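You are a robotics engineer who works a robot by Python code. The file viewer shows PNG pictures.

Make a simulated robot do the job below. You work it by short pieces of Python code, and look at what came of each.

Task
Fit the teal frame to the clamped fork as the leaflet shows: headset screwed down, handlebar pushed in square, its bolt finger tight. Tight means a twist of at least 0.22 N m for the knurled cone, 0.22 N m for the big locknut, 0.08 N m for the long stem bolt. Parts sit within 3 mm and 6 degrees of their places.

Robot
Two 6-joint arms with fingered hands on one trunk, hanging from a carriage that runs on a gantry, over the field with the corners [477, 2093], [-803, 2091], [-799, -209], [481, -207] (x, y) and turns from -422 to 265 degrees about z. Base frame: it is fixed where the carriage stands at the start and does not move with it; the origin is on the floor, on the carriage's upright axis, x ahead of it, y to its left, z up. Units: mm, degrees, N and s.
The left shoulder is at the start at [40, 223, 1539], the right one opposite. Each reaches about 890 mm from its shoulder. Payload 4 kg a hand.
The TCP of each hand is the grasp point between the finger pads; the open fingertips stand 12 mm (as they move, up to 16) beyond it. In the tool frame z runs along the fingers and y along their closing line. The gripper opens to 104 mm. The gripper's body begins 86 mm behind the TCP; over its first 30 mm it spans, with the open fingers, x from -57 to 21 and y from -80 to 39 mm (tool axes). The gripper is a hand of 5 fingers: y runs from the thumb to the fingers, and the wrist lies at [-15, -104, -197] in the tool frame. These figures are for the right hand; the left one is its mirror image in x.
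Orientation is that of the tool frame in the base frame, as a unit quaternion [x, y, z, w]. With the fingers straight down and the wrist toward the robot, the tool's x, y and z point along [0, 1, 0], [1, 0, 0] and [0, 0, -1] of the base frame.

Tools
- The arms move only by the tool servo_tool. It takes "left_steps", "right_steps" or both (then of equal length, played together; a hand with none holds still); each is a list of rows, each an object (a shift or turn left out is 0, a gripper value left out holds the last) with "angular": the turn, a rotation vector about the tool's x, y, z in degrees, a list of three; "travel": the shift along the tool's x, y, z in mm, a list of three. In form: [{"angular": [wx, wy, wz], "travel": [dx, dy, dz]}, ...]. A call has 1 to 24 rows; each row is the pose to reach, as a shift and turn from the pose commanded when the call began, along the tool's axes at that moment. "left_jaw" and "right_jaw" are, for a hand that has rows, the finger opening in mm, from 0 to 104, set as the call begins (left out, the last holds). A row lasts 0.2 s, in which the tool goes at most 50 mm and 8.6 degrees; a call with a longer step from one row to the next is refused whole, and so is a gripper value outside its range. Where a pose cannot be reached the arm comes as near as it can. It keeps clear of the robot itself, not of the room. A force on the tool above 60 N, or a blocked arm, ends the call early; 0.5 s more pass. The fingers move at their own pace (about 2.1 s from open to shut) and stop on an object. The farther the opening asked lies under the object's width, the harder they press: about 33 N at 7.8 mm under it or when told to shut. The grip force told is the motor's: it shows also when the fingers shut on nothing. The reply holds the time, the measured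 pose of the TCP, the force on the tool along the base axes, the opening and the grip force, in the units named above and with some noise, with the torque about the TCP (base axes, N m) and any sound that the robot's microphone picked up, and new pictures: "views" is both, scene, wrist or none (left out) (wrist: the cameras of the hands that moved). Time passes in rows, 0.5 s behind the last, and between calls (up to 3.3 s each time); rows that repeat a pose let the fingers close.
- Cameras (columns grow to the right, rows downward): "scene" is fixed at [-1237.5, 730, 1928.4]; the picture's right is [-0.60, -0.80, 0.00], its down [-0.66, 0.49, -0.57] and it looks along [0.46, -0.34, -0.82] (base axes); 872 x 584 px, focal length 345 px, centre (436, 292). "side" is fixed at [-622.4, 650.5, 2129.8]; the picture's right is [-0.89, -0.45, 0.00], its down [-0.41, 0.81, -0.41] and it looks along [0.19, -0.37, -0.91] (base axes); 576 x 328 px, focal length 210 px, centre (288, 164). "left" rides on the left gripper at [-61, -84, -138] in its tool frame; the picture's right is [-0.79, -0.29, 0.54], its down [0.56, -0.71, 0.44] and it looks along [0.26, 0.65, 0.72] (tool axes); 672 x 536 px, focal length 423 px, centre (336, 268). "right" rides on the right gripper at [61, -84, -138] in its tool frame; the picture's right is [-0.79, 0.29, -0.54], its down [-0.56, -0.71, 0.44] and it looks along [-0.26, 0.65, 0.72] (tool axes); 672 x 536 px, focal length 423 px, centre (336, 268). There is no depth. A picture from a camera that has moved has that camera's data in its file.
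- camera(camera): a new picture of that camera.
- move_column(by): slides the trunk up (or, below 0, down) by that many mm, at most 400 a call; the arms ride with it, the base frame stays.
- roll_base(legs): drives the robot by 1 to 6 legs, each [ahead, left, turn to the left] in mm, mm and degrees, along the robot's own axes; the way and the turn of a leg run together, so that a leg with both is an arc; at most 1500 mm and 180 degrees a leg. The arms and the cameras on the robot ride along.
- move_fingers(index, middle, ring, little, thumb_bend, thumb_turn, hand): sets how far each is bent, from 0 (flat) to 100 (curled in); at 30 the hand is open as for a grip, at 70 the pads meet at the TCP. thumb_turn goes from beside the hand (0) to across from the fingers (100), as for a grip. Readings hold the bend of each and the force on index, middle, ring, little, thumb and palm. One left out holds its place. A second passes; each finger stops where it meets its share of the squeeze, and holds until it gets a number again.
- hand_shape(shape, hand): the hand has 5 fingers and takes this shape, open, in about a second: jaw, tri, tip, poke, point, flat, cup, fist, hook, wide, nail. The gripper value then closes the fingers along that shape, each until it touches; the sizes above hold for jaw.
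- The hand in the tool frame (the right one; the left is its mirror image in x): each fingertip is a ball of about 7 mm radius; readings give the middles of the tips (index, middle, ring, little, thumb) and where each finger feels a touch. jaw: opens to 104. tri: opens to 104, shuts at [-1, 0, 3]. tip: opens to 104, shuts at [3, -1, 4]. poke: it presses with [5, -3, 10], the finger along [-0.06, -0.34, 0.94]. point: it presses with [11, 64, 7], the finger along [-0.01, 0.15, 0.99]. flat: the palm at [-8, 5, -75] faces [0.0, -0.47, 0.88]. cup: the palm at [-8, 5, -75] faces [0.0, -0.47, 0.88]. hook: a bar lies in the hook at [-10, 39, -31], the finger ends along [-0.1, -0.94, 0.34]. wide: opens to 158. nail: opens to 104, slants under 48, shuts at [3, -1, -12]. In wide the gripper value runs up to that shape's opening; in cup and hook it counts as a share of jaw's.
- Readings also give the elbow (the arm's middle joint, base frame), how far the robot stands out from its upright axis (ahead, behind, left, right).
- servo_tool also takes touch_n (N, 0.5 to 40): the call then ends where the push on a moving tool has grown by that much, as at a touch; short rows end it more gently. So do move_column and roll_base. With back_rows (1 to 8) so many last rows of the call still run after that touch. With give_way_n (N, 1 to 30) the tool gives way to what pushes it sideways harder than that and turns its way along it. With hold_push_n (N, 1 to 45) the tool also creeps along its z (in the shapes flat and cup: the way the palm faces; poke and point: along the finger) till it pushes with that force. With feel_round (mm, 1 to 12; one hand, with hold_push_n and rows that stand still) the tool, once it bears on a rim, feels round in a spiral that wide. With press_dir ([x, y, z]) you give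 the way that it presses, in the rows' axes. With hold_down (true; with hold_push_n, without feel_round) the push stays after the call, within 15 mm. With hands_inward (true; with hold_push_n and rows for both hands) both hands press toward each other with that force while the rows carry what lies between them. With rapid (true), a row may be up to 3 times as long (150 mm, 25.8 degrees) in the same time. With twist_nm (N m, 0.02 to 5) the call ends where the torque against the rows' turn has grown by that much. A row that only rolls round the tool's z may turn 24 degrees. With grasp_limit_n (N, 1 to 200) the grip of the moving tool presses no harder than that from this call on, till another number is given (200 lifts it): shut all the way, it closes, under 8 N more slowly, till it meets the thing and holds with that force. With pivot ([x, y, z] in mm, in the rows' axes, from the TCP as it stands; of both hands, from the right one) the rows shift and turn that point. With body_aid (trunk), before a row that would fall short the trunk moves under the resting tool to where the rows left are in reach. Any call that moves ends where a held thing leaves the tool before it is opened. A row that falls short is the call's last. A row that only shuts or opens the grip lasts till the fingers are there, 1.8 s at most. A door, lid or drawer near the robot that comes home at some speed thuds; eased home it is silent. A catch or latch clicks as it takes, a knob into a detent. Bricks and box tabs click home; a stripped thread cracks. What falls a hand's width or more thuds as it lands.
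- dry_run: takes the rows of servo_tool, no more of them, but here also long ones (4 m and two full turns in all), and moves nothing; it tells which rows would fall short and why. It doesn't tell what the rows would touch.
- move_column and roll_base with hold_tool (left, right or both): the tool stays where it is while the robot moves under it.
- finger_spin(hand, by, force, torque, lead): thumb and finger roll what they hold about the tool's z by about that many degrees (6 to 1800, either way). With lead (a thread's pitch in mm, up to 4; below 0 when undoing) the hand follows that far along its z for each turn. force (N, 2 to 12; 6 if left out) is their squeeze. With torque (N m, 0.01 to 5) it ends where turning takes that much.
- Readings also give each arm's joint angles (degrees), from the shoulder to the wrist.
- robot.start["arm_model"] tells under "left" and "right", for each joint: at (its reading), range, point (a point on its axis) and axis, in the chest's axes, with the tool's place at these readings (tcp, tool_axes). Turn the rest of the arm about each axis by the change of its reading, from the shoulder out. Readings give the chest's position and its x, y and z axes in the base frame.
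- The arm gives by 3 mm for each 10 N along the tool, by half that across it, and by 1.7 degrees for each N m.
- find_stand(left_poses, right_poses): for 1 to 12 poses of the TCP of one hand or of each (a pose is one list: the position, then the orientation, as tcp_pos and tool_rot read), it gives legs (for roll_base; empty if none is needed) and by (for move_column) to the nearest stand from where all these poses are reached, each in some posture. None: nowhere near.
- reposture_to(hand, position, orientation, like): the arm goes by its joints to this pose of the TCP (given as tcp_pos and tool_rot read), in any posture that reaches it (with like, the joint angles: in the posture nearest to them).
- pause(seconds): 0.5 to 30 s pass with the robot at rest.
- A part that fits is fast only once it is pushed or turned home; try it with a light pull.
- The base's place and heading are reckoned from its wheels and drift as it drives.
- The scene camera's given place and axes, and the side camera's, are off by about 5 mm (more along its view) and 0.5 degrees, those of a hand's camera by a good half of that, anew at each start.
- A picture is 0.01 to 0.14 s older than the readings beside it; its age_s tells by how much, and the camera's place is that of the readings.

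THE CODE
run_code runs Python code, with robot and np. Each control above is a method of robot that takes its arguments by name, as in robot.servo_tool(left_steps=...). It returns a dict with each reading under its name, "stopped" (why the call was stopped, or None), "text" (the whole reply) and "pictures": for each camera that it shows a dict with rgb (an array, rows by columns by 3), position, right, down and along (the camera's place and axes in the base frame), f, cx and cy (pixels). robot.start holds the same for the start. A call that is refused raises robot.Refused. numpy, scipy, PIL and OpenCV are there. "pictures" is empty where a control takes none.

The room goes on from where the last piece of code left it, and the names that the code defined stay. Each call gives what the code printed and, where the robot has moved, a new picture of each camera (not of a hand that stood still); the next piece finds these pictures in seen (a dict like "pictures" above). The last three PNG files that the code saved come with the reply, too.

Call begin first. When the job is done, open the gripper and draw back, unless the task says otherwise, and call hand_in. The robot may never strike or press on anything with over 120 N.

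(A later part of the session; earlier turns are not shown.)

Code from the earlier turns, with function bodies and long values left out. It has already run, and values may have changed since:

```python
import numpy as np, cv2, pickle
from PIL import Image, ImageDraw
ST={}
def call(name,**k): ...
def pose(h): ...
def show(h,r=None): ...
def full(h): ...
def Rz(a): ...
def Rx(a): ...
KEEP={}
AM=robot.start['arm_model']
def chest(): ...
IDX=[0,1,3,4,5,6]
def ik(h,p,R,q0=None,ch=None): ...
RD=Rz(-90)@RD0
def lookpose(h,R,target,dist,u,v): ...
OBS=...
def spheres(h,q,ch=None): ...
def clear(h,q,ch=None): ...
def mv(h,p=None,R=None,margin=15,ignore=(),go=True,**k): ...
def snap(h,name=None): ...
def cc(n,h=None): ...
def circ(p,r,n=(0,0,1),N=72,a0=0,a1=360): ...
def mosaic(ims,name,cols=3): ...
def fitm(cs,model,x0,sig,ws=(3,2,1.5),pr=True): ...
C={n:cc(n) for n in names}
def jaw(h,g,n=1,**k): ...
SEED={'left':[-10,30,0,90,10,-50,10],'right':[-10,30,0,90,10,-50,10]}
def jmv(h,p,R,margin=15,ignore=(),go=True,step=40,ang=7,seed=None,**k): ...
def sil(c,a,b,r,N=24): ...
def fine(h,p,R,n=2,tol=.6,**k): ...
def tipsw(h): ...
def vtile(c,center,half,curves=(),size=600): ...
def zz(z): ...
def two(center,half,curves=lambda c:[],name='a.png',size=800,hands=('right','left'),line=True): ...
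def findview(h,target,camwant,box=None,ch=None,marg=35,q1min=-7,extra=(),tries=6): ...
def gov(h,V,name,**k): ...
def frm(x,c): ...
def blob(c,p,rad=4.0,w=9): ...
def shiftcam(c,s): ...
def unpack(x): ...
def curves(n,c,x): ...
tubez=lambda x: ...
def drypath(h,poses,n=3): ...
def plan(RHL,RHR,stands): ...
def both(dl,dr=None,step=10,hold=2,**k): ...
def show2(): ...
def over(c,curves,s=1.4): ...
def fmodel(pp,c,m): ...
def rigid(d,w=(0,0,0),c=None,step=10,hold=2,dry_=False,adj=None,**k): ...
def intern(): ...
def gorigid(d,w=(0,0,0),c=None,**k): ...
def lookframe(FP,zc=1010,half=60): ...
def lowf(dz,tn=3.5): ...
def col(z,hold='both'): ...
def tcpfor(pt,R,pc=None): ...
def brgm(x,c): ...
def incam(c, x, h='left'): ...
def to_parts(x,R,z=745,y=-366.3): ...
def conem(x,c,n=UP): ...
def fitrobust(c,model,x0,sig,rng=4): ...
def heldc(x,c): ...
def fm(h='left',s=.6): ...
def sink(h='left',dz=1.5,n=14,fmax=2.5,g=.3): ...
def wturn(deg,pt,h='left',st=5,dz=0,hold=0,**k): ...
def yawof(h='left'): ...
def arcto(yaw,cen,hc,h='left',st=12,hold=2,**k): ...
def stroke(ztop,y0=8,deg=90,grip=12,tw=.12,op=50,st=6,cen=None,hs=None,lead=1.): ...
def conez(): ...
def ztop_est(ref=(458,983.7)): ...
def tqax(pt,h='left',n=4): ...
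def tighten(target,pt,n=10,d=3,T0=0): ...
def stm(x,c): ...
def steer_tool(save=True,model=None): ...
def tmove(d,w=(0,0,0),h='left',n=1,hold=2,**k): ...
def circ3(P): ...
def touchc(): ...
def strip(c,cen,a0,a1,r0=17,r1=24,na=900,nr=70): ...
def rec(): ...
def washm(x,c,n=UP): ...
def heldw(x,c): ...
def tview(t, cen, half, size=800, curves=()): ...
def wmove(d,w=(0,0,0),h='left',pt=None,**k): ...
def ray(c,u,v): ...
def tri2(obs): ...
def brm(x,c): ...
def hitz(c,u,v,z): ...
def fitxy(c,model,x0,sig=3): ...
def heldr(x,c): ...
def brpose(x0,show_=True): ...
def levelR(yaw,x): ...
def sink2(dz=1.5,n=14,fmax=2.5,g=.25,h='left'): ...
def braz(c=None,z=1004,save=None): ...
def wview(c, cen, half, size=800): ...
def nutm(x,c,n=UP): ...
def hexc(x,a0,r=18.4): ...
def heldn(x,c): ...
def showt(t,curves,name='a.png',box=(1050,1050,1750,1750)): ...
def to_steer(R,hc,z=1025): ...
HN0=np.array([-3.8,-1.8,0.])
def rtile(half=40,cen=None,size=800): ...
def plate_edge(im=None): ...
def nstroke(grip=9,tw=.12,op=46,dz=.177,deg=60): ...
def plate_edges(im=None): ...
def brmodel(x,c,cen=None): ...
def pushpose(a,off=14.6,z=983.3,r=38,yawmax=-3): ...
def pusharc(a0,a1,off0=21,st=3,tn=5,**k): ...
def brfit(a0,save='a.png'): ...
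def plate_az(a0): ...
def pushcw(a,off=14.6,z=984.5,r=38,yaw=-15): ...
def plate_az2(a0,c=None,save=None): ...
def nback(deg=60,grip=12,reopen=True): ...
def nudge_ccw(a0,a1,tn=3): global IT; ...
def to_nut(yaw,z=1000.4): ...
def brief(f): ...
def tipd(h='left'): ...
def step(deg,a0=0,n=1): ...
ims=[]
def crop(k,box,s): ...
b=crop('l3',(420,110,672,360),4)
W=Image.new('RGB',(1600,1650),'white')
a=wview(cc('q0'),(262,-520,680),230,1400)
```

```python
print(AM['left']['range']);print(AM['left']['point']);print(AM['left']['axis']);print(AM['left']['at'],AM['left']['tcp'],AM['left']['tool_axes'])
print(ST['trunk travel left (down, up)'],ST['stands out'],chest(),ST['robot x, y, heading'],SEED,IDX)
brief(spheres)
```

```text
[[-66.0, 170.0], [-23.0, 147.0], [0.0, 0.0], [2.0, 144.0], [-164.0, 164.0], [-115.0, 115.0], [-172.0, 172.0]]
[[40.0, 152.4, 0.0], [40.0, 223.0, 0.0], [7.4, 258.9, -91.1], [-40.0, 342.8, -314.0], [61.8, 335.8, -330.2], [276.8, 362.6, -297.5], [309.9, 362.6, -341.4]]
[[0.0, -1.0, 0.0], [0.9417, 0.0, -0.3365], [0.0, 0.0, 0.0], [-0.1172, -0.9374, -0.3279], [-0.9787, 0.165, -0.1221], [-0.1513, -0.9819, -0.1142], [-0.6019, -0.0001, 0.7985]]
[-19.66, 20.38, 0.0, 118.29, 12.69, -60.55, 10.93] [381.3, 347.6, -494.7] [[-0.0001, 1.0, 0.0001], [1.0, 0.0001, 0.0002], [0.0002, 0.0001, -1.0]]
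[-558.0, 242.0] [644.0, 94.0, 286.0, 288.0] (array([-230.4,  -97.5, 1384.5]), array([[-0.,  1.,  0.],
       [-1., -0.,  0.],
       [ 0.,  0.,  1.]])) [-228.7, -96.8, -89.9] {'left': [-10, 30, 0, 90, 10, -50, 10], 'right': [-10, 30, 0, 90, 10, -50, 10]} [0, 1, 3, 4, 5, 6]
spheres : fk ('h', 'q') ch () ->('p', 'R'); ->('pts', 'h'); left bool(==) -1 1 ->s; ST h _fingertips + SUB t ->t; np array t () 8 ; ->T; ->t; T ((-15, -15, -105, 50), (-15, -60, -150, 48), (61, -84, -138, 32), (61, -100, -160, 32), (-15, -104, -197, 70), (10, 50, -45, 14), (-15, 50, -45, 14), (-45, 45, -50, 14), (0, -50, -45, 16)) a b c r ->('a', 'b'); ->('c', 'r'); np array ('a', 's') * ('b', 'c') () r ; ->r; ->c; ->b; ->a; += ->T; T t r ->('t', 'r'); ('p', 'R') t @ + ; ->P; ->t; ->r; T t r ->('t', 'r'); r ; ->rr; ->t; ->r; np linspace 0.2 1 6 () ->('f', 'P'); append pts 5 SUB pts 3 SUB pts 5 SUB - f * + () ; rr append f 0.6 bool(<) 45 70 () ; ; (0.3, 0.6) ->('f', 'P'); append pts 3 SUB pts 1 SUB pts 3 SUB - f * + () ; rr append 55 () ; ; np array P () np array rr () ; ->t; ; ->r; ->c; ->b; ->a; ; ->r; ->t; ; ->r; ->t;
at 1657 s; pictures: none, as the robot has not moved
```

```python
J0=np.array([261,-540,680.])
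def ikm(h,p,R,ch,seeds=None):
    out=[]
    for s in seeds or ([-10,30,0,90,10,-50,10],[0,20,0,100,10,40,0],[0,20,0,100,100,-50,-90],[0,20,0,100,-100,-50,90]):
        q,e=ik(h,p,R,s,ch)
        if e<.5 and not any(np.abs(q-o).max()<3 for o in out): out.append(q)
    return out
import time;t=time.time()
cands={'A':Rz(13)@RD,'A20':Rx(20)@Rz(13)@RD,'B':Rz(78)@RD}
for nm,R0 in cands.items():
    print('==',nm,'pick z',R0[:,2].round(2))
    for b in [(-229,-97,-90),(-100,-150,-90),(-100,-150,-60),(-150,-200,-30),(0,-150,-90)]:
        ch=(np.array([b[0],b[1],1300.]),Rz(b[2]))
        print(b,[(q.round(0).astype(int).tolist(),min((round(v[0]),k) for k,v in clear('left',q,ch).items() if k not in('bar','stem','table'))) for q in ikm('left',J0,R0,ch)])
    for phi in (-90,):
        R1=Rz(phi)@Rx(-90)@R0;print(' final z',R1[:,2].round(2),'y',R1[:,1].round(2))
        for b in [(-229,-97,-90),(-100,-100,-90),(0,-100,-90),(0,-100,-120),(100,-150,-130)]:
            ch=(np.array([b[0],b[1],1450.]),Rz(b[2]))
            print(b,[(q.round(0).astype(int).tolist(),min((round(v[0]),k) for k,v in clear('left',q,ch).items() if k not in('bar','stem','table'))) for q in ikm('left',zz(1100),R1,ch)])
print(time.time()-t)
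```

```text
== A pick z [ 0.  0. -1.]
(-229, -97, -90) [([-2, 25, 0, 73, 21, -36, 9], (71, 'leaf'))]
(-100, -150, -90) [([-14, 11, 0, 91, -1, -41, 20], (71, 'leaf'))]
(-100, -150, -60) [([9, -15, 0, 69, -4, -43, -17], (71, 'leaf'))]
(-150, -200, -30) [([27, -16, 0, 33, -162, 34, 124], (71, 'leaf'))]
(0, -150, -90) [([-14, -5, 0, 92, -17, -42, 19], (71, 'leaf'))]
 final z [-1. -0. -0.] y [-0.   -0.22  0.97]
(-229, -97, -90) []
(-100, -100, -90) [([42, 6, 0, 19, 129, -104, -99], (24, 'refl'))]
(0, -100, -90) []
(0, -100, -120) [([5, 27, 0, 67, 161, -77, -104], (24, 'refl')), ([6, 14, 0, 57, -29, 84, 66], (24, 'refl'))]
(100, -150, -130) [([-5, 9, 0, 71, -26, 72, 58], (24, 'refl'))]
== A20 pick z [ 0.    0.34 -0.94]
(-229, -97, -90) [([12, 23, 0, 63, 17, -59, 3], (52, 'leaf'))]
(-100, -150, -90) [([-2, 10, 0, 85, 2, -67, 13], (52, 'leaf'))]
(-100, -150, -60) [([22, -17, 0, 53, -18, -58, -7], (52, 'leaf'))]
(-150, -200, -30) []
(0, -150, -90) [([-3, -5, 0, 86, -13, -68, 14], (52, 'leaf'))]
 final z [-0.94 -0.   -0.34] y [-0.33 -0.22  0.92]
(-229, -97, -90) [([33, 21, 0, 47, 123, -98, -83], (42, 'refl')), ([37, 15, 0, 19, -66, 106, 73], (42, 'refl'))]
(-100, -100, -90) [([26, 9, 0, 64, 114, -86, -78], (42, 'refl')), ([29, 4, 0, 38, -70, 92, 79], (42, 'refl'))]
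(0, -100, -90) [([25, -3, 0, 66, 104, -81, -79], (42, 'refl')), ([28, -6, 0, 39, -75, 85, 77], (42, 'refl'))]
(0, -100, -120) [([-2, 35, 0, 89, 148, -56, -93], (42, 'refl')), ([-1, 21, 0, 73, -41, 66, 76], (42, 'refl'))]
(100, -150, -130) [([-12, 34, 0, 101, 153, -40, -103], (42, 'refl')), ([-11, 16, 0, 87, -39, 52, 70], (42, 'refl'))]
== B pick z [ 0.  0. -1.]
(-229, -97, -90) [([9, 13, 0, 60, -26, -63, 88], (89, 'bolt'))]
(-100, -150, -90) [([-3, -1, 0, 76, -40, -70, 91], (90, 'leaf')), ([-3, 14, 0, 90, 157, 80, -97], (90, 'leaf'))]
(-100, -150, -60) [([16, -21, 0, 46, -65, -54, 87], (90, 'leaf')), ([13, -14, 0, 68, 133, 62, -116], (90, 'leaf'))]
(-150, -200, -30) []
(0, -150, -90) [([-3, -14, 0, 74, -54, -71, 95], (90, 'leaf')), ([-4, -2, 0, 92, 142, 81, -99], (90, 'leaf'))]
 final z [-1. -0. -0.] y [ 0.   -0.98  0.21]
(-229, -97, -90) [([11, 24, 0, 80, 121, -58, -13], (34, 'refl')), ([13, 16, 0, 57, -57, 67, 146], (34, 'refl'))]
(-100, -100, -90) [([8, 6, 0, 90, 99, -53, -6], (34, 'refl')), ([10, 2, 0, 65, -70, 58, 148], (34, 'refl'))]
(0, -100, -90) [([8, -9, 0, 89, 85, -53, -6], (34, 'refl')), ([10, -10, 0, 64, -78, 54, 145], (34, 'refl'))]
(0, -100, -120) [([-14, 33, 0, 103, 154, -20, -42], (34, 'refl')), ([-13, 14, 0, 90, -36, 31, 129], (34, 'refl'))]
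(100, -150, -130) [([-20, 3, 0, 99, -33, 22, 116], (34, 'refl'))]
8.1977059841156
at 1657 s; pictures: none, as the robot has not moved
```

```python
OBS['fork']=([-38,-633,860],[-38,-633,985],22)
mv('left',pose('left')[0]*[1,1,0]+[0,0,1065],pose('left')[1])
mv('left',np.array([120,-580,1060.]),Rz(0)@RD)
jmv('left',np.array([190,-490,880.]),Rz(20)@RD)
col(1310,hold='both')
R=Rz(40)@RD;p=lookpose('left',R,J0,270,500,260);print(p)
jmv('left',p,R);call('pause',seconds=.5);C['hb1']=cc(snap('left','hb1'))
R=Rz(100)@RD;p=lookpose('left',R,J0,240,470,300);print(p)
jmv('left',p,R,go=False)
```

```text
mv left [ -36. -636. 1065.] q [ 22.  -9.   0. 112.   3. -99. -17.] ikerr 0.0 {'fork': (41, 4), 'refl': (45, 4)} 
mv left [ 120. -580. 1060.] q [  8.  24.   0. 124.  21. -92.  13.] ikerr 0.0 {'refl': (39, 0)} 
chest [-229.4  -98.5 1312.4] None
[ 284.1  -449.64  773.22]
[ 221.92 -496.55  752.19]
jmv left [ 222. -497.  752.] q [  4.  10.   0.  79. -27. -90. 100.] {'stem': (44, 0)}  zmin 746
at 1664 s; pictures: scene, left, side
```

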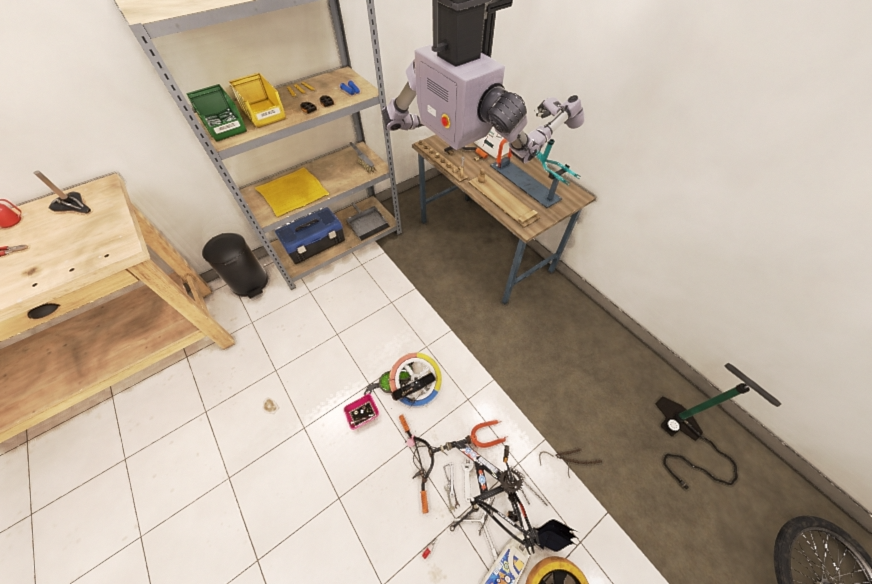

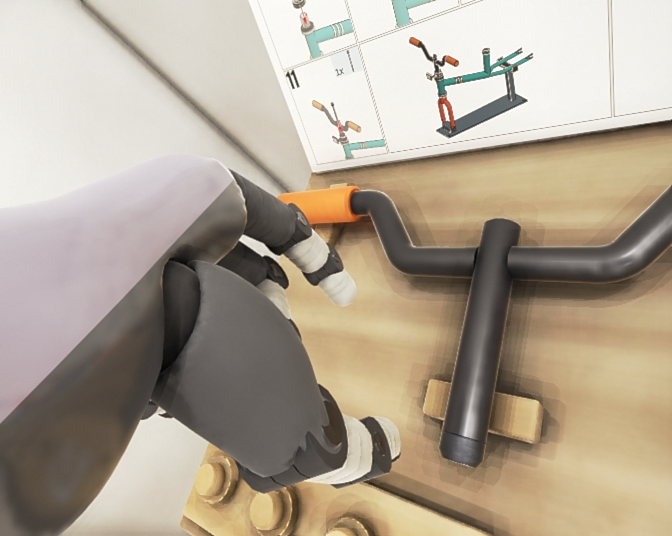

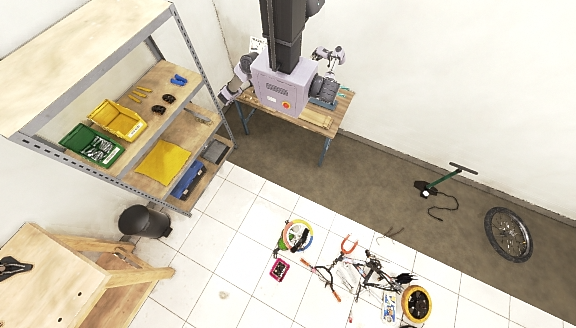

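```python
jmv('left',p,R);call('pause',seconds=.5);C['hb2']=cc(snap('left','hb2'))
def hbm(x,c):
    # x: Jx,Jy,Jz,yaw,rs,rb,pitch
    J=np.array(x[:3]);A=Rz(x[3])@Rx(x[6]);eb=A@[1,0,0];es=A@[0,-1,0]
    out=sil(c,J-es*18,J-es*75,x[4])+sil(c,J+eb*22,J+eb*50,x[5],12)+sil(c,J-eb*22,J-eb*50,x[5],12)
    return out
x0=np.array([261,-540,680,0,11.1,10,0.])
ims=[vtile(C[k],J0+[0,35,0],100,hbm(x0,C[k]),800) for k in('hb1','hb2')];mosaic(ims,'a.png')
```

```text
jmv left [ 222. -497.  752.] q [  4.  10.   0.  79. -27. -90. 100.] {'stem': (44, 0)}  zmin 746
at 1667 s; pictures: scene, left, side, a.png
```

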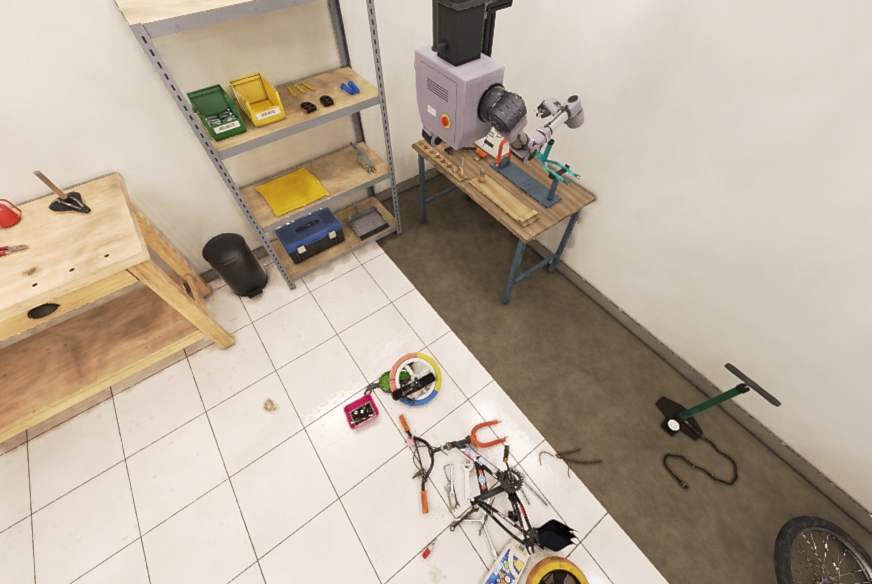

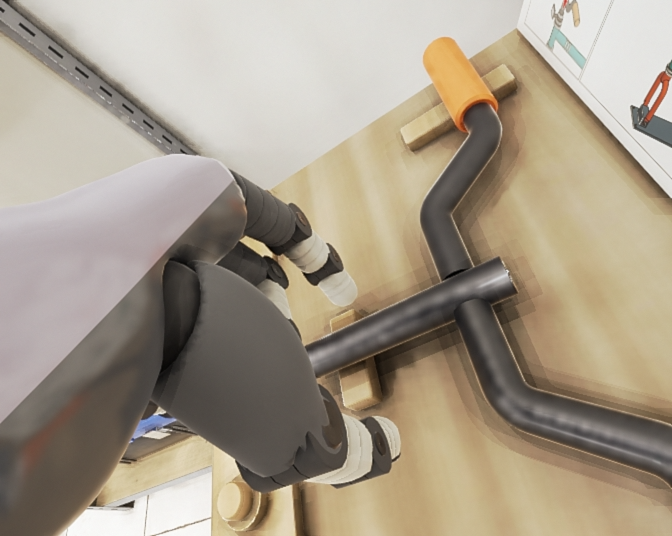

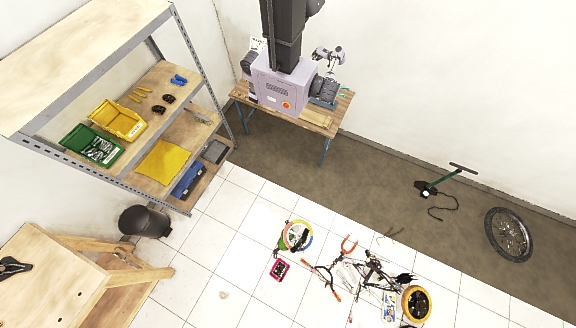

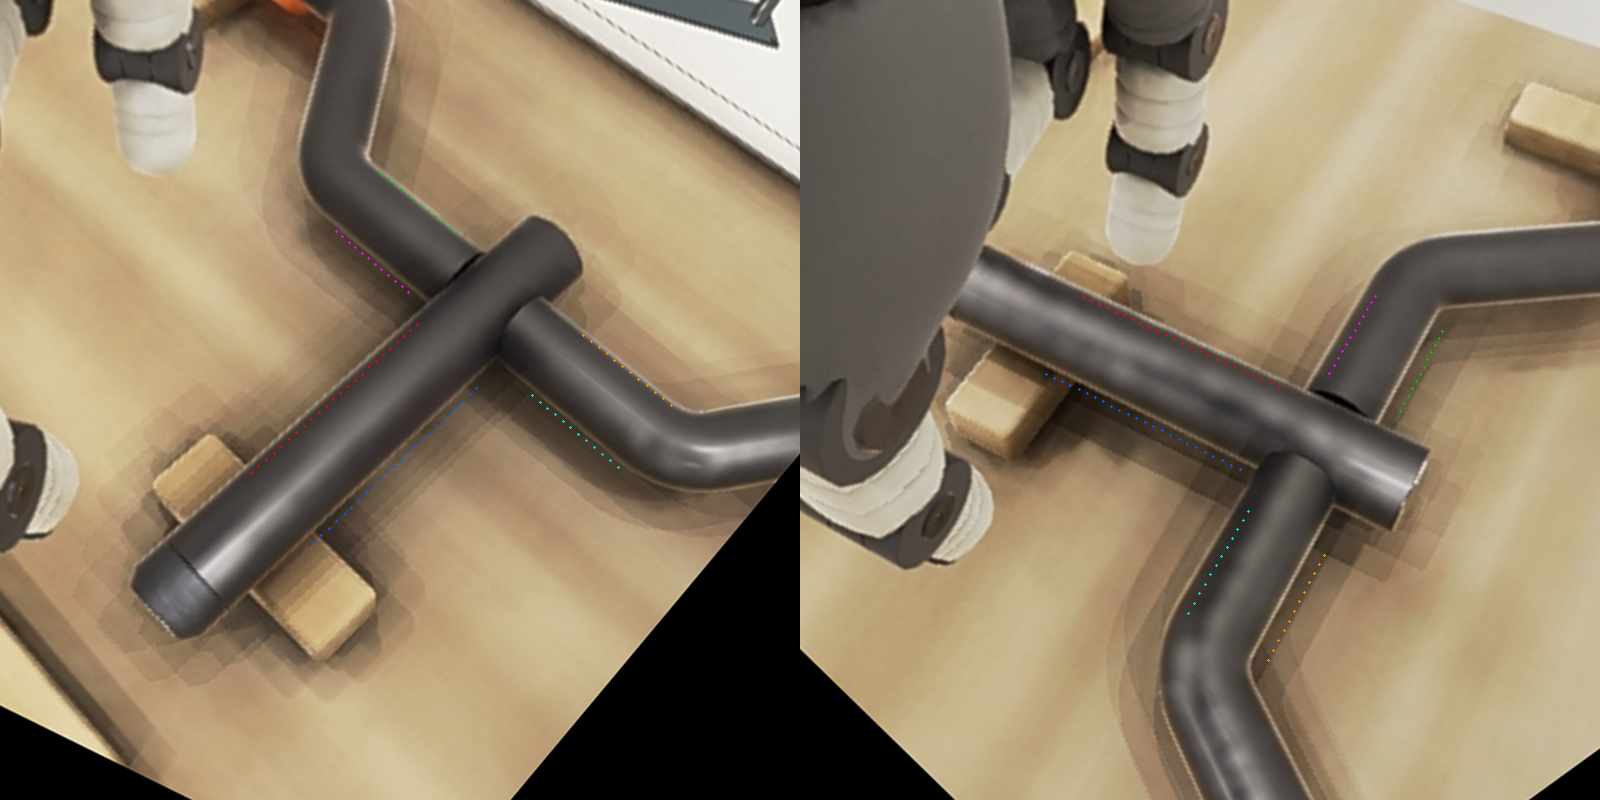

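```python
cs=[C['hb1'],C['hb2']]
x=np.array([260,-539,686,0,11.1,9.5,0.])
for i in range(2): x=fitm(cs,hbm,x,[5,5,8,2,.5,1,2],(7,5,3,2))
HB=x.copy()
def hbm2(x,c):
    J=np.array(x[:3]);A=Rz(x[3])@Rx(x[6]);eb=A@[1,0,0];es=A@[0,-1,0]
    return hbm(x,c)+[circ(J+es*25,11.1,es),circ(J-es*110,9,es),circ(J-es*98,11.1,es)]
ims=[vtile(C[k],J0+[0,35,0],100,hbm2(x,C[k]),800) for k in('hb1','hb2')];mosaic(ims,'a.png')
mosaic([wview(C[k],(HB[0],HB[1]+35,HB[2]),100) for k in('hb1','hb2')],'b.png')
```

```text
fit [ 262.52 -538.51  685.44   -0.01   10.58    8.7    -4.46] res 0.3 182
fit [ 262.6  -538.55  685.36   -0.01   10.59    8.67   -4.56] res 0.21 177
at 1667 s; pictures: a.png, b.png
```

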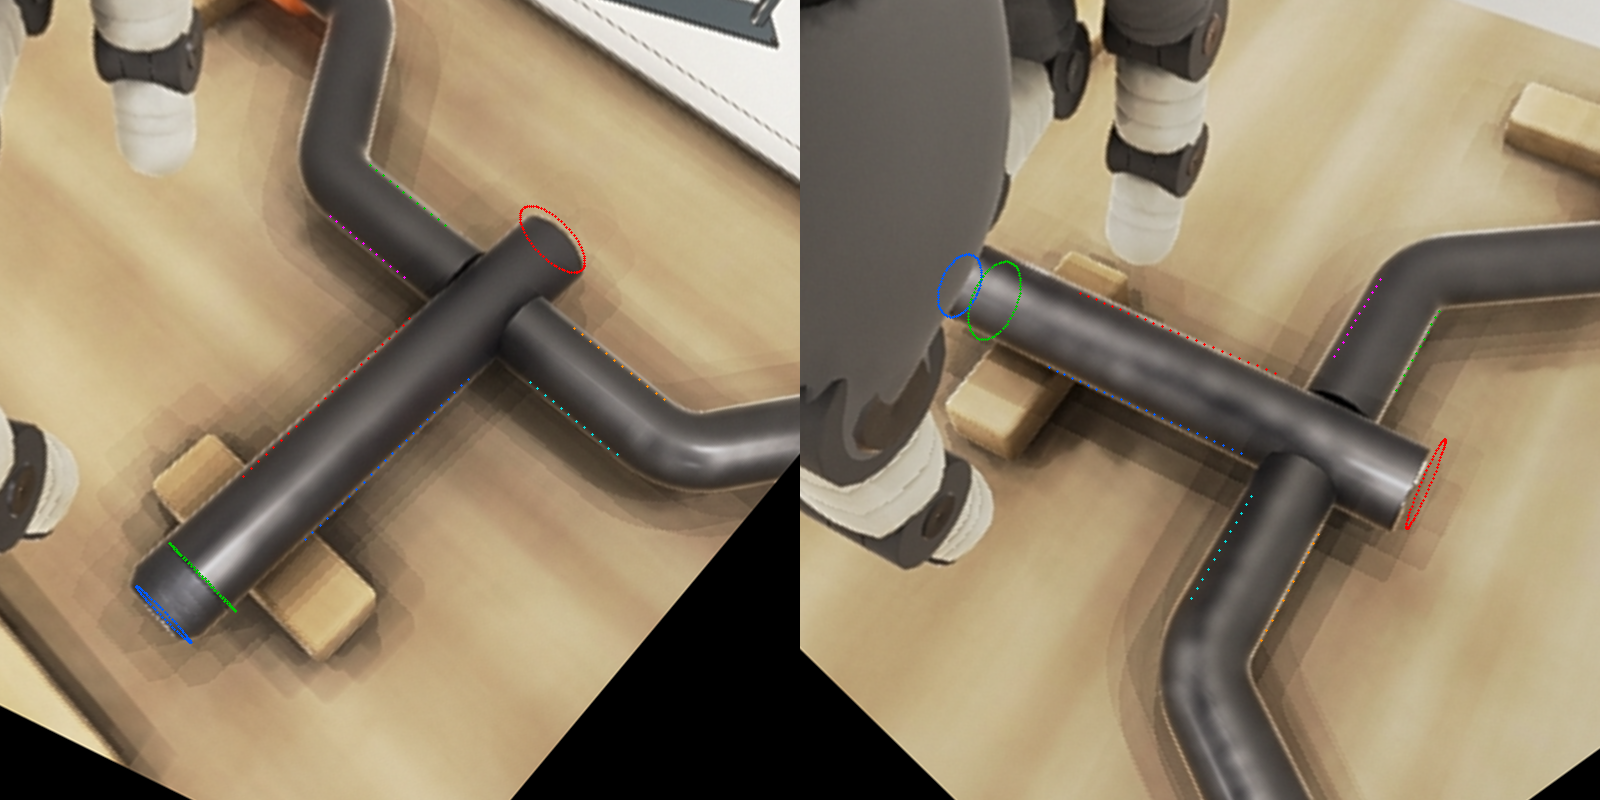

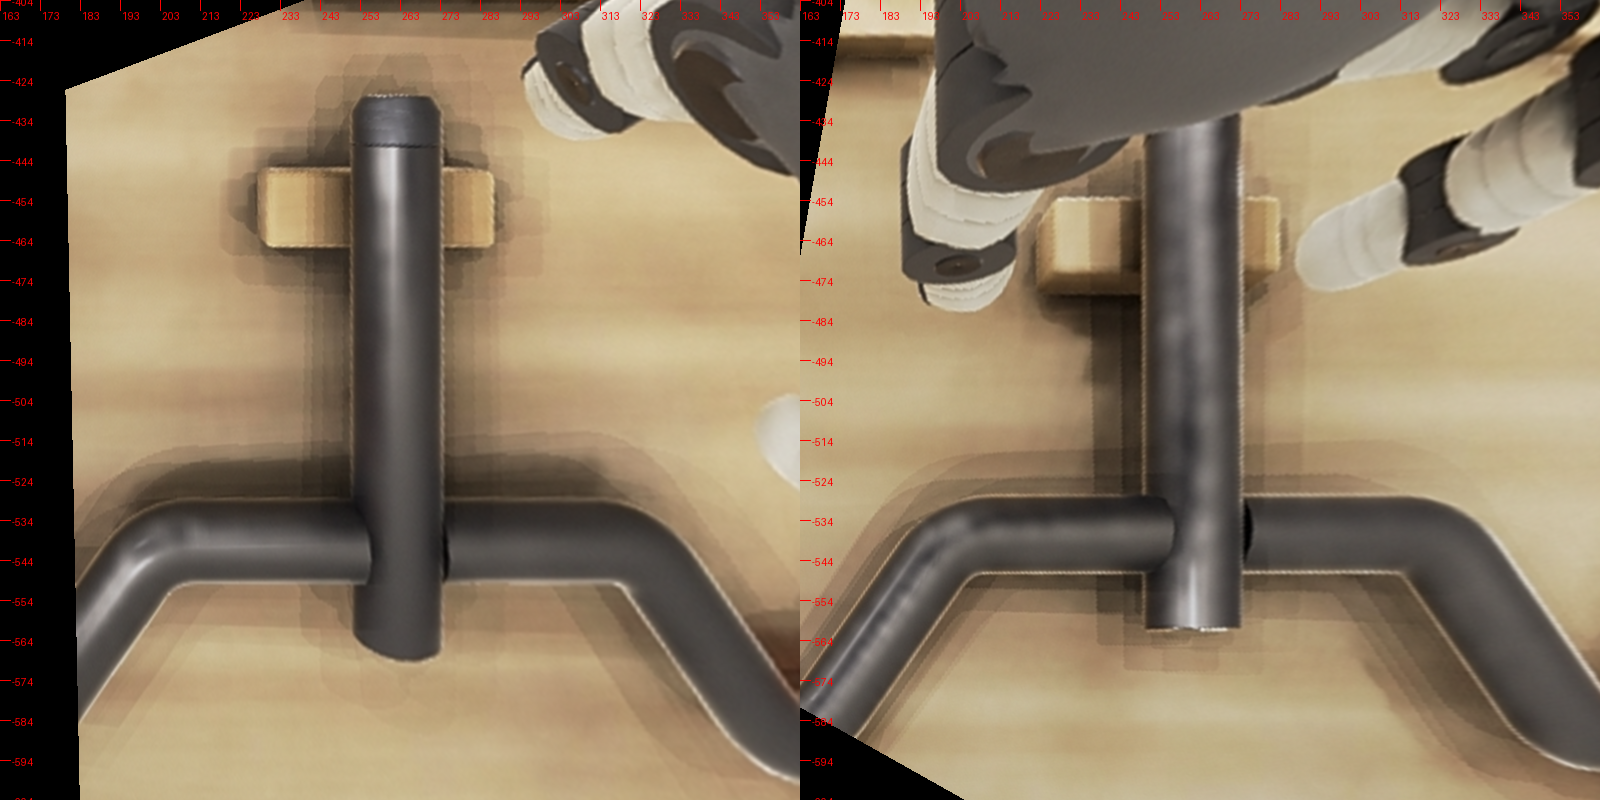

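```python
J0=np.array([261.5,-537.8,686.])
jaw('left',46,3)
call('move_fingers',ring=48,hand='left');full('left')
Rg=Rz(100.4)@RD;PG=np.array([-3.3,-1,3.5])
pg=J0+[0,-18.3,-1.5]-Rg@PG;print(pg)
for t in ST['left_fingertips']: print((pg+Rg@np.array(t)-J0).round(1))
mv('left',pg+[0,0,50],Rg,ignore=('stem','bar'))
fine('left',pg+[0,0,28],Rg)
call('pause',seconds=.5);C['hb3']=cc(snap('left','hb3'));show('left')
x=np.array([261.5,-537.8,686,0,11,9.5,0.])
mosaic([vtile(C['hb3'],J0+[0,0,0],70,hbm(x,C['hb3']),800),wview(C['hb3'],J0,70)],'a.png')
```

```text
left p [ 220.7 -493.5  751.6] F [-0.2 -0.4  0.1] T [-0.01 -0.02  0.  ] gap 46.2 grip 0.1 ff [0.0, 0.0, 0.0, 0.0, 0.1, 0.1] stop None
  axes x [-0.17  0.99  0.  ] y [0.99 0.17 0.  ] z [ 0.  0. -1.] q [4.1, 9.7, 0.0, 79.2, -26.8, -89.8, 100.2] elbow [50.2, -194.1, 977.0]
  tips [[-8.7, 28.3, 3.5], [10.5, -3.3, -46.9], [25.7, -4.5, -45.6], [41.9, -8.5, -62.1], [0.0, -30.5, 3.8]] bend [53.0, 93.0, 89.0, 96.0, 51.0, 100.0]
[ 261.89 -552.67  688.  ]
[ 29.8 -18.3  -1.5]
[-4.8 -5.1 48.9]
[-8.7  9.6 47.6]
[-15.5  24.8  64.1]
[-29.6 -20.4  -1.8]
mv left [ 262. -553.  738.] q [ 16.  12.   0.  60. -25. -82. 101.] ikerr 0.0 {'bar': (41, 4), 'stem': (41, 0)} 
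fine err [-0.29 -0.41  0.34] [-0.14  0.44 -0.03]
left p [ 262.3 -552.6  716.1] F [-0.8  0.4 -0.3] T [ 0.02  0.01 -0.01] gap 45.8 grip 0.0 ff [0.1, 0.0, 0.0, 0.0, 0.1, 0.0] stop None
at 1672 s; pictures: scene, left, side, a.png
```

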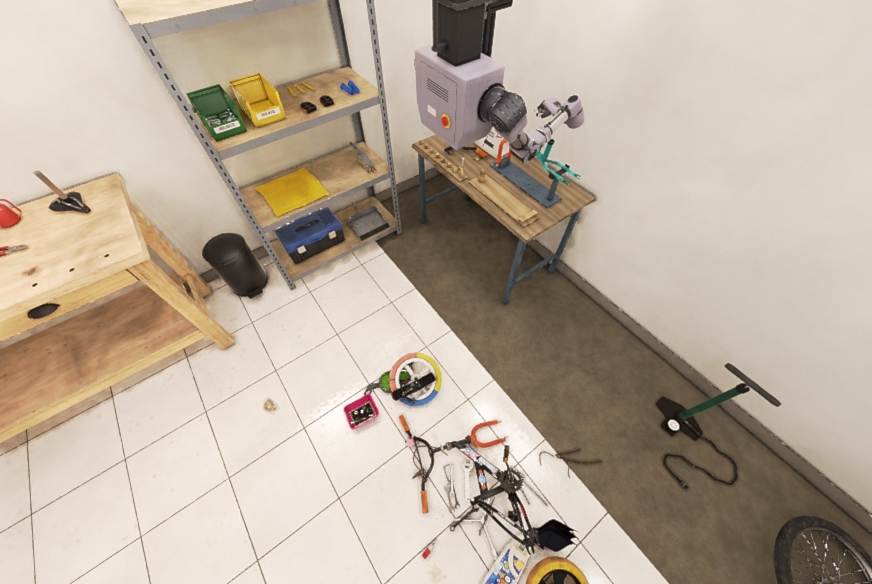

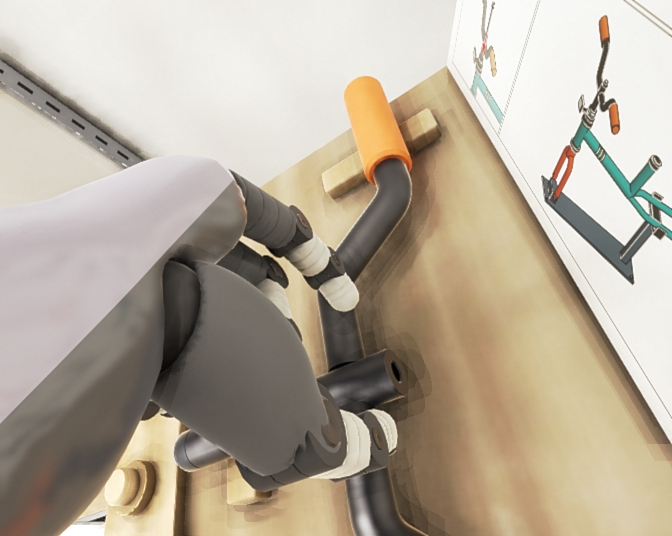

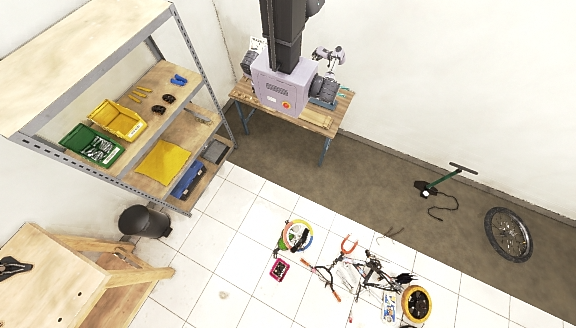

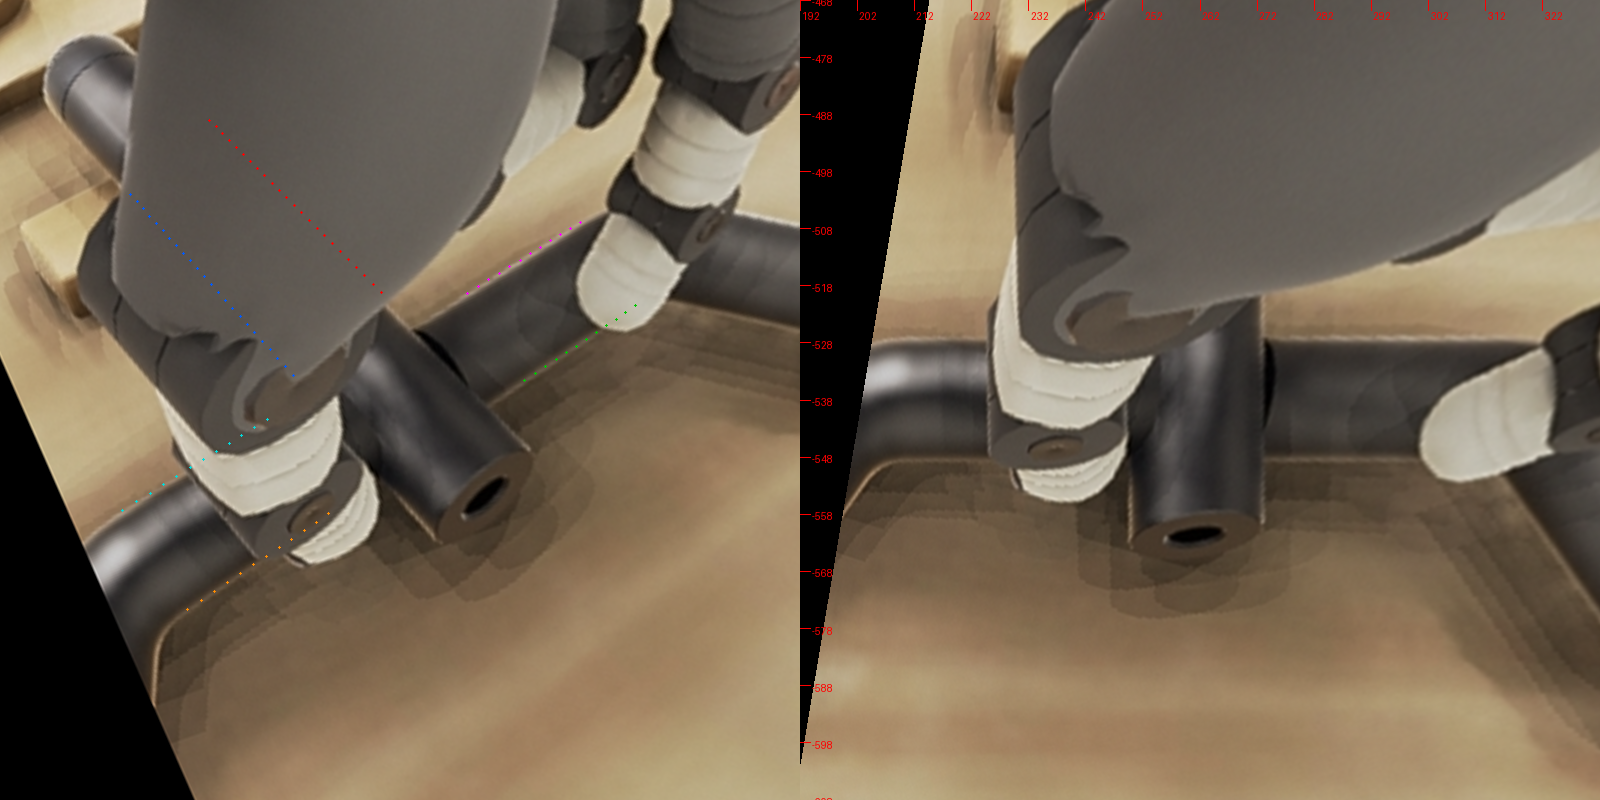

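```python
full('left')
r=call('move_fingers',ring=48,hand='left');print(r['text'][:1500]);full('left')
call('pause',seconds=1);full('left')
```

```text
left p [ 262.3 -552.6  716.1] F [-0.8  0.4 -0.3] T [ 0.02  0.01 -0.01] gap 45.8 grip 0.0 ff [0.1, 0.0, 0.0, 0.0, 0.1, 0.0] stop None
  axes x [-0.18  0.98 -0.  ] y [ 0.98  0.18 -0.01] z [-0.01 -0.   -1.  ] q [17.9, 12.0, 0.0, 53.5, -25.7, -77.5, 103.2] elbow [64.5, -269.4, 1000.7]
  tips [[-8.7, 28.3, 3.5], [10.5, -3.3, -46.9], [27.9, 17.3, -17.1], [41.9, -8.5, -62.1], [0.0, -30.5, 3.8]] bend [53.0, 93.0, 71.0, 96.0, 51.0, 100.0]
clock: 1673.5
left_tcp_pos: [262.3, -552.7, 716.1]
left_tool_rot: [0.641, 0.768, -0.003, -0.002]
left_ft_force: [0.0, -0.1, -0.5]
left_mean force: [-0.13, -0.21, -0.28]
left_wrist_torque: [0.02, 0.0, -0.01]
left_finger_gap: 45.8
left_gripper_force: 0.0
left_shape: fingers
left_bend: [53.0, 93.0, 66.0, 96.0, 51.0, 100.0]
left_finger forces: [0.0, 0.1, 0.1, 0.0, 0.1, 0.0]
left_fingertips: [[-8.7, 28.3, 3.5], [10.5, -3.3, -46.9], [28.1, 20.5, -11.4], [41.9, -8.5, -62.1], [0.0, -30.5, 3.8]]
left_joint angles: [17.9, 12.0, 0.0, 53.5, -25.7, -77.5, 103.2]
left_elbow: [64.5, -269.4, 1000.7]
right_tcp_pos: [-160.4, -683.7, 1007.5]
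right_tool_rot: [0.688, 0.631, 0.243, 0.263]
right_ft_force: [0.6, 0.6, -0.5]
right_mean force: [0.23, 0.07, 0.22]
right_wrist_torque: [0.02, 0.0, 0.0]
right_finger_gap: 96.0
right_gripper_force: 0.1
right_shape: fist
right_bend: [100.0, 100.0, 100.0, 100.0, 85.0, 85.0]
right_finger forces: [0.1, 0.0, 0.0, 0.0, 0.0, 0.1]
right_fingertips: [[7.4, -4.9, -57.8], [-10.2, -8.3, -57.9], [-26.3, -11.0, -62.9], [-42.1, -11.3, -67.3], [19.9, 16.9, -19.3]]
right_joint angles: [35.9, -12.1, 0.0, 74.8, 66.4, -86.3, -67.7]
right_elbow: [-382.4, -358.8, 1059.0]
trunk travel left (down, up): [-484.0, 316.0]
robot x, y, heading: [-228.8, -96.8, -89.9]
stands out: [644.0, 94.0, 550.0, 289.0]
chest position: [-229.4, -98.4, 1312.4]
chest axes: [[-0.0009, -1.0, 0.0], [1.0, -0.0009, 0.0], [0.0, 0.0, 1.0]]
left p [ 262.3 -552.7  716.1] F [ 0.  -0.1 -0.5] T [ 0.02  0.   -0.01] gap 45.8 grip 0.0 ff [0.0, 0.1, 0.1, 0.0, 0.1, 0.0] stop None
  axes x [-0.18  0.98 -0.  ] y [ 0.98  0.18 -0.01] z [-0.01 -0.   -1.  ] q [17.9, 12.0, 0.0, 53.5, -25.7, -77.5, 103.2] elbow [64.5, -269.4, 1000.7]
  tips [[-8.7, 28.3, 3.5], [10.5, -3.3, -46.9], [28.1, 20.5, -11.4], [41.9, -8.5, -62.1], [0.0, -30.5, 3.8]] bend [53.0, 93.0, 66.0, 96.0, 51.0, 100.0]
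left p [ 262.3 -552.7  716.1] F [0.  0.2 0.2] T [-0.01  0.06 -0.01] gap 45.8 grip 0.2 ff [0.0, 0.0, 0.0, 0.1, 0.1, 0.0] stop None
  axes x [-0.18  0.98 -0.  ] y [ 0.98  0.18 -0.01] z [-0.01 -0.   -1.  ] q [17.9, 12.0, 0.0, 53.5, -25.7, -77.5, 103.2] elbow [64.5, -269.4, 1000.7]
  tips [[-8.7, 28.3, 3.5], [10.5, -3.3, -46.9], [27.5, 22.4, -7.9], [41.9, -8.5, -62.1], [0.0, -30.5, 3.8]] bend [53.0, 93.0, 62.0, 96.0, 51.0, 100.0]
at 1674 s; pictures: scene, side
```

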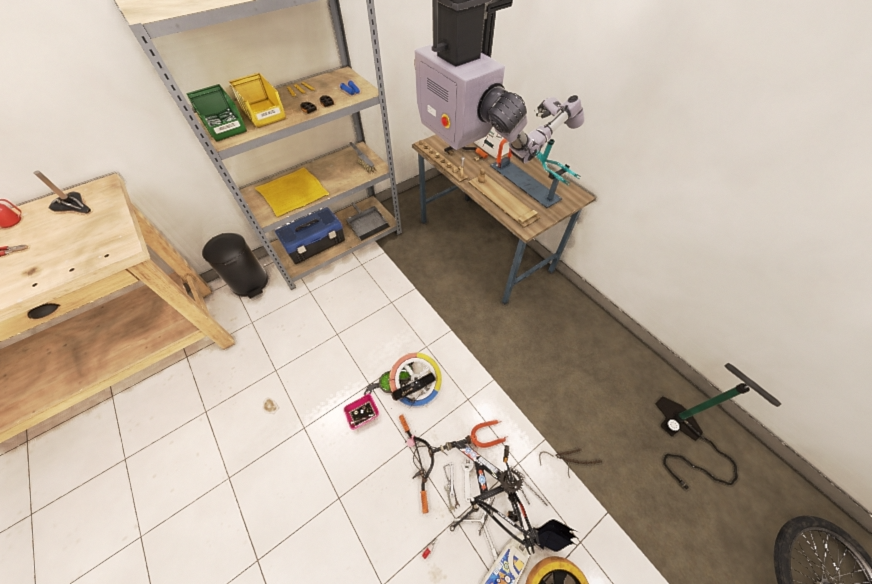

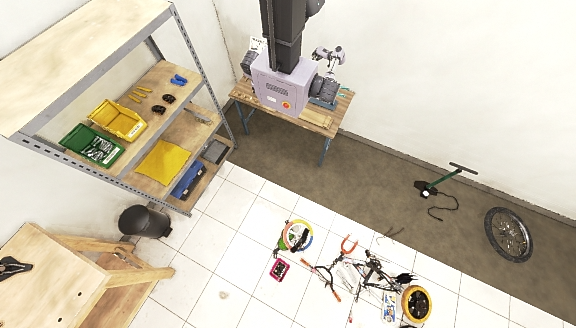

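```python
tmove([0,0,0],hold=1,grasp_limit_n=25)
for i in range(6):
    call('pause',seconds=1);print(ST['left_bend'],ST['left_fingertips'][2])
    if ST['left_bend'][2]<50:break
call('pause',seconds=1)
for t in ST['left_fingertips']: print((pg+Rg@np.array(t)-J0).round(1))
full('left')
```

```text
[53.0, 93.0, 48.0, 96.0, 51.0, 100.0] [29.5, 35.9, -0.4]
[ 29.8 -18.3  -1.5]
[-4.8 -5.1 48.9]
[30.4 20.6  2.4]
[-15.5  24.8  64.1]
[-29.6 -20.4  -1.8]
left p [ 262.3 -552.7  716.1] F [-0.8 -0.3 -0.5] T [ 0.03  0.03 -0.02] gap 45.8 grip 0.0 ff [0.1, 0.0, 0.0, 0.0, 0.0, 0.0] stop None
  axes x [-0.18  0.98 -0.  ] y [ 0.98  0.18 -0.01] z [-0.01 -0.   -1.  ] q [17.9, 12.0, 0.0, 53.5, -25.7, -77.5, 103.2] elbow [64.5, -269.4, 1000.7]
  tips [[-8.7, 28.3, 3.5], [10.5, -3.3, -46.9], [29.5, 35.9, -0.4], [41.9, -8.5, -62.1], [0.0, -30.5, 3.8]] bend [53.0, 93.0, 48.0, 96.0, 51.0, 100.0]
at 1677 s; pictures: scene, side
```

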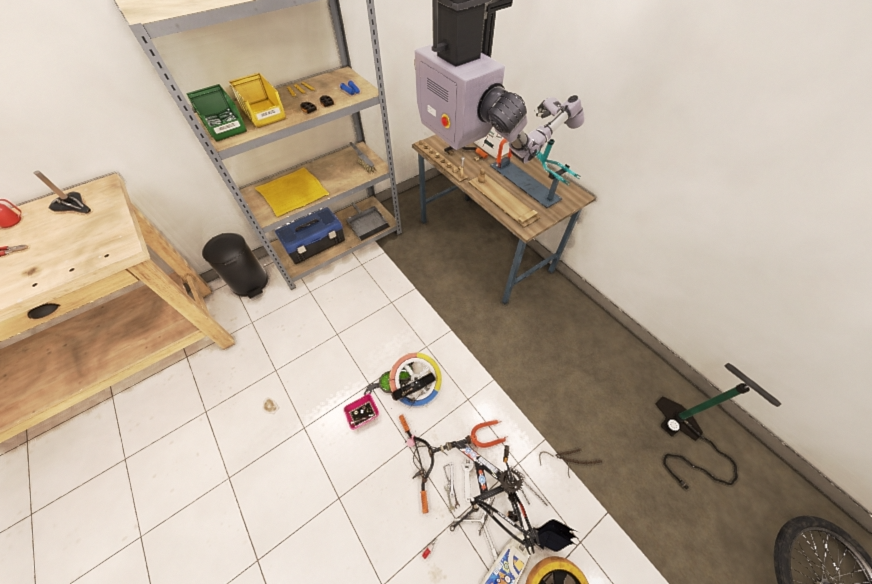

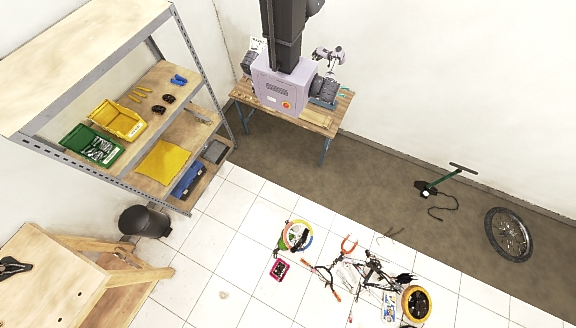

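```python
Rg=Rx(-4)@Rz(100.4)@RD
J0=np.array([261.3,-537.6,686.])
pg=J0+[0,-18.3,-1.5]-Rg@PG
for t in ST['left_fingertips']: print((pg+Rg@np.array(t)-J0).round(1))
fine('left',pg+[0,0,24],Rg)
e=pg-pose('left')[0];print(e)
r=wmove([0,0,e[2]],n=12,touch_n=1.5);full('left')
print((tipsw('left')-J0).round(1))
C['hb4']=cc(snap('left','hb4'))
mosaic([vtile(C['hb4'],J0+[0,0,0],70,hbm(x,C['hb4']),800),wview(C['hb4'],J0,70)],'a.png')
```

```text
[ 29.8 -18.3  -1.5]
[-4.8 -1.7 47.9]
[30.4 20.8 -0.3]
[-15.5  29.3  60.9]
[-29.6 -20.4  -1.7]
fine err [-0.56  1.44 -1.56] [-0.05  0.1   0.46]
[  0.39  -0.74 -21.65]
left p [ 263.6 -549.9  688.9] F [ 0.8 -0.3  0.8] T [0.05 0.02 0.03] gap 46.1 grip 0.1 ff [0.4, 0.1, 0.0, 0.0, 0.1, 0.0] stop None
  axes x [-0.19  0.98 -0.07] y [ 0.98  0.19 -0.01] z [-0.   -0.07 -1.  ] q [16.8, 11.6, 0.0, 49.5, -26.9, -70.2, 108.7] elbow [64.2, -264.3, 997.2]
  tips [[-8.7, 28.3, 3.5], [10.5, -3.3, -46.9], [29.5, 35.9, -0.4], [41.9, -8.5, -62.1], [0.0, -30.5, 3.8]] bend [53.0, 93.0, 48.0, 96.0, 51.0, 100.0]
[[ 31.7 -15.8  -0.4]
 [ -2.9   0.6  49. ]
 [ 32.   23.3   0.8]
 [-13.9  31.5  62.1]
 [-27.7 -18.3  -0.5]]
at 1682 s; pictures: scene, left, side, a.png
```

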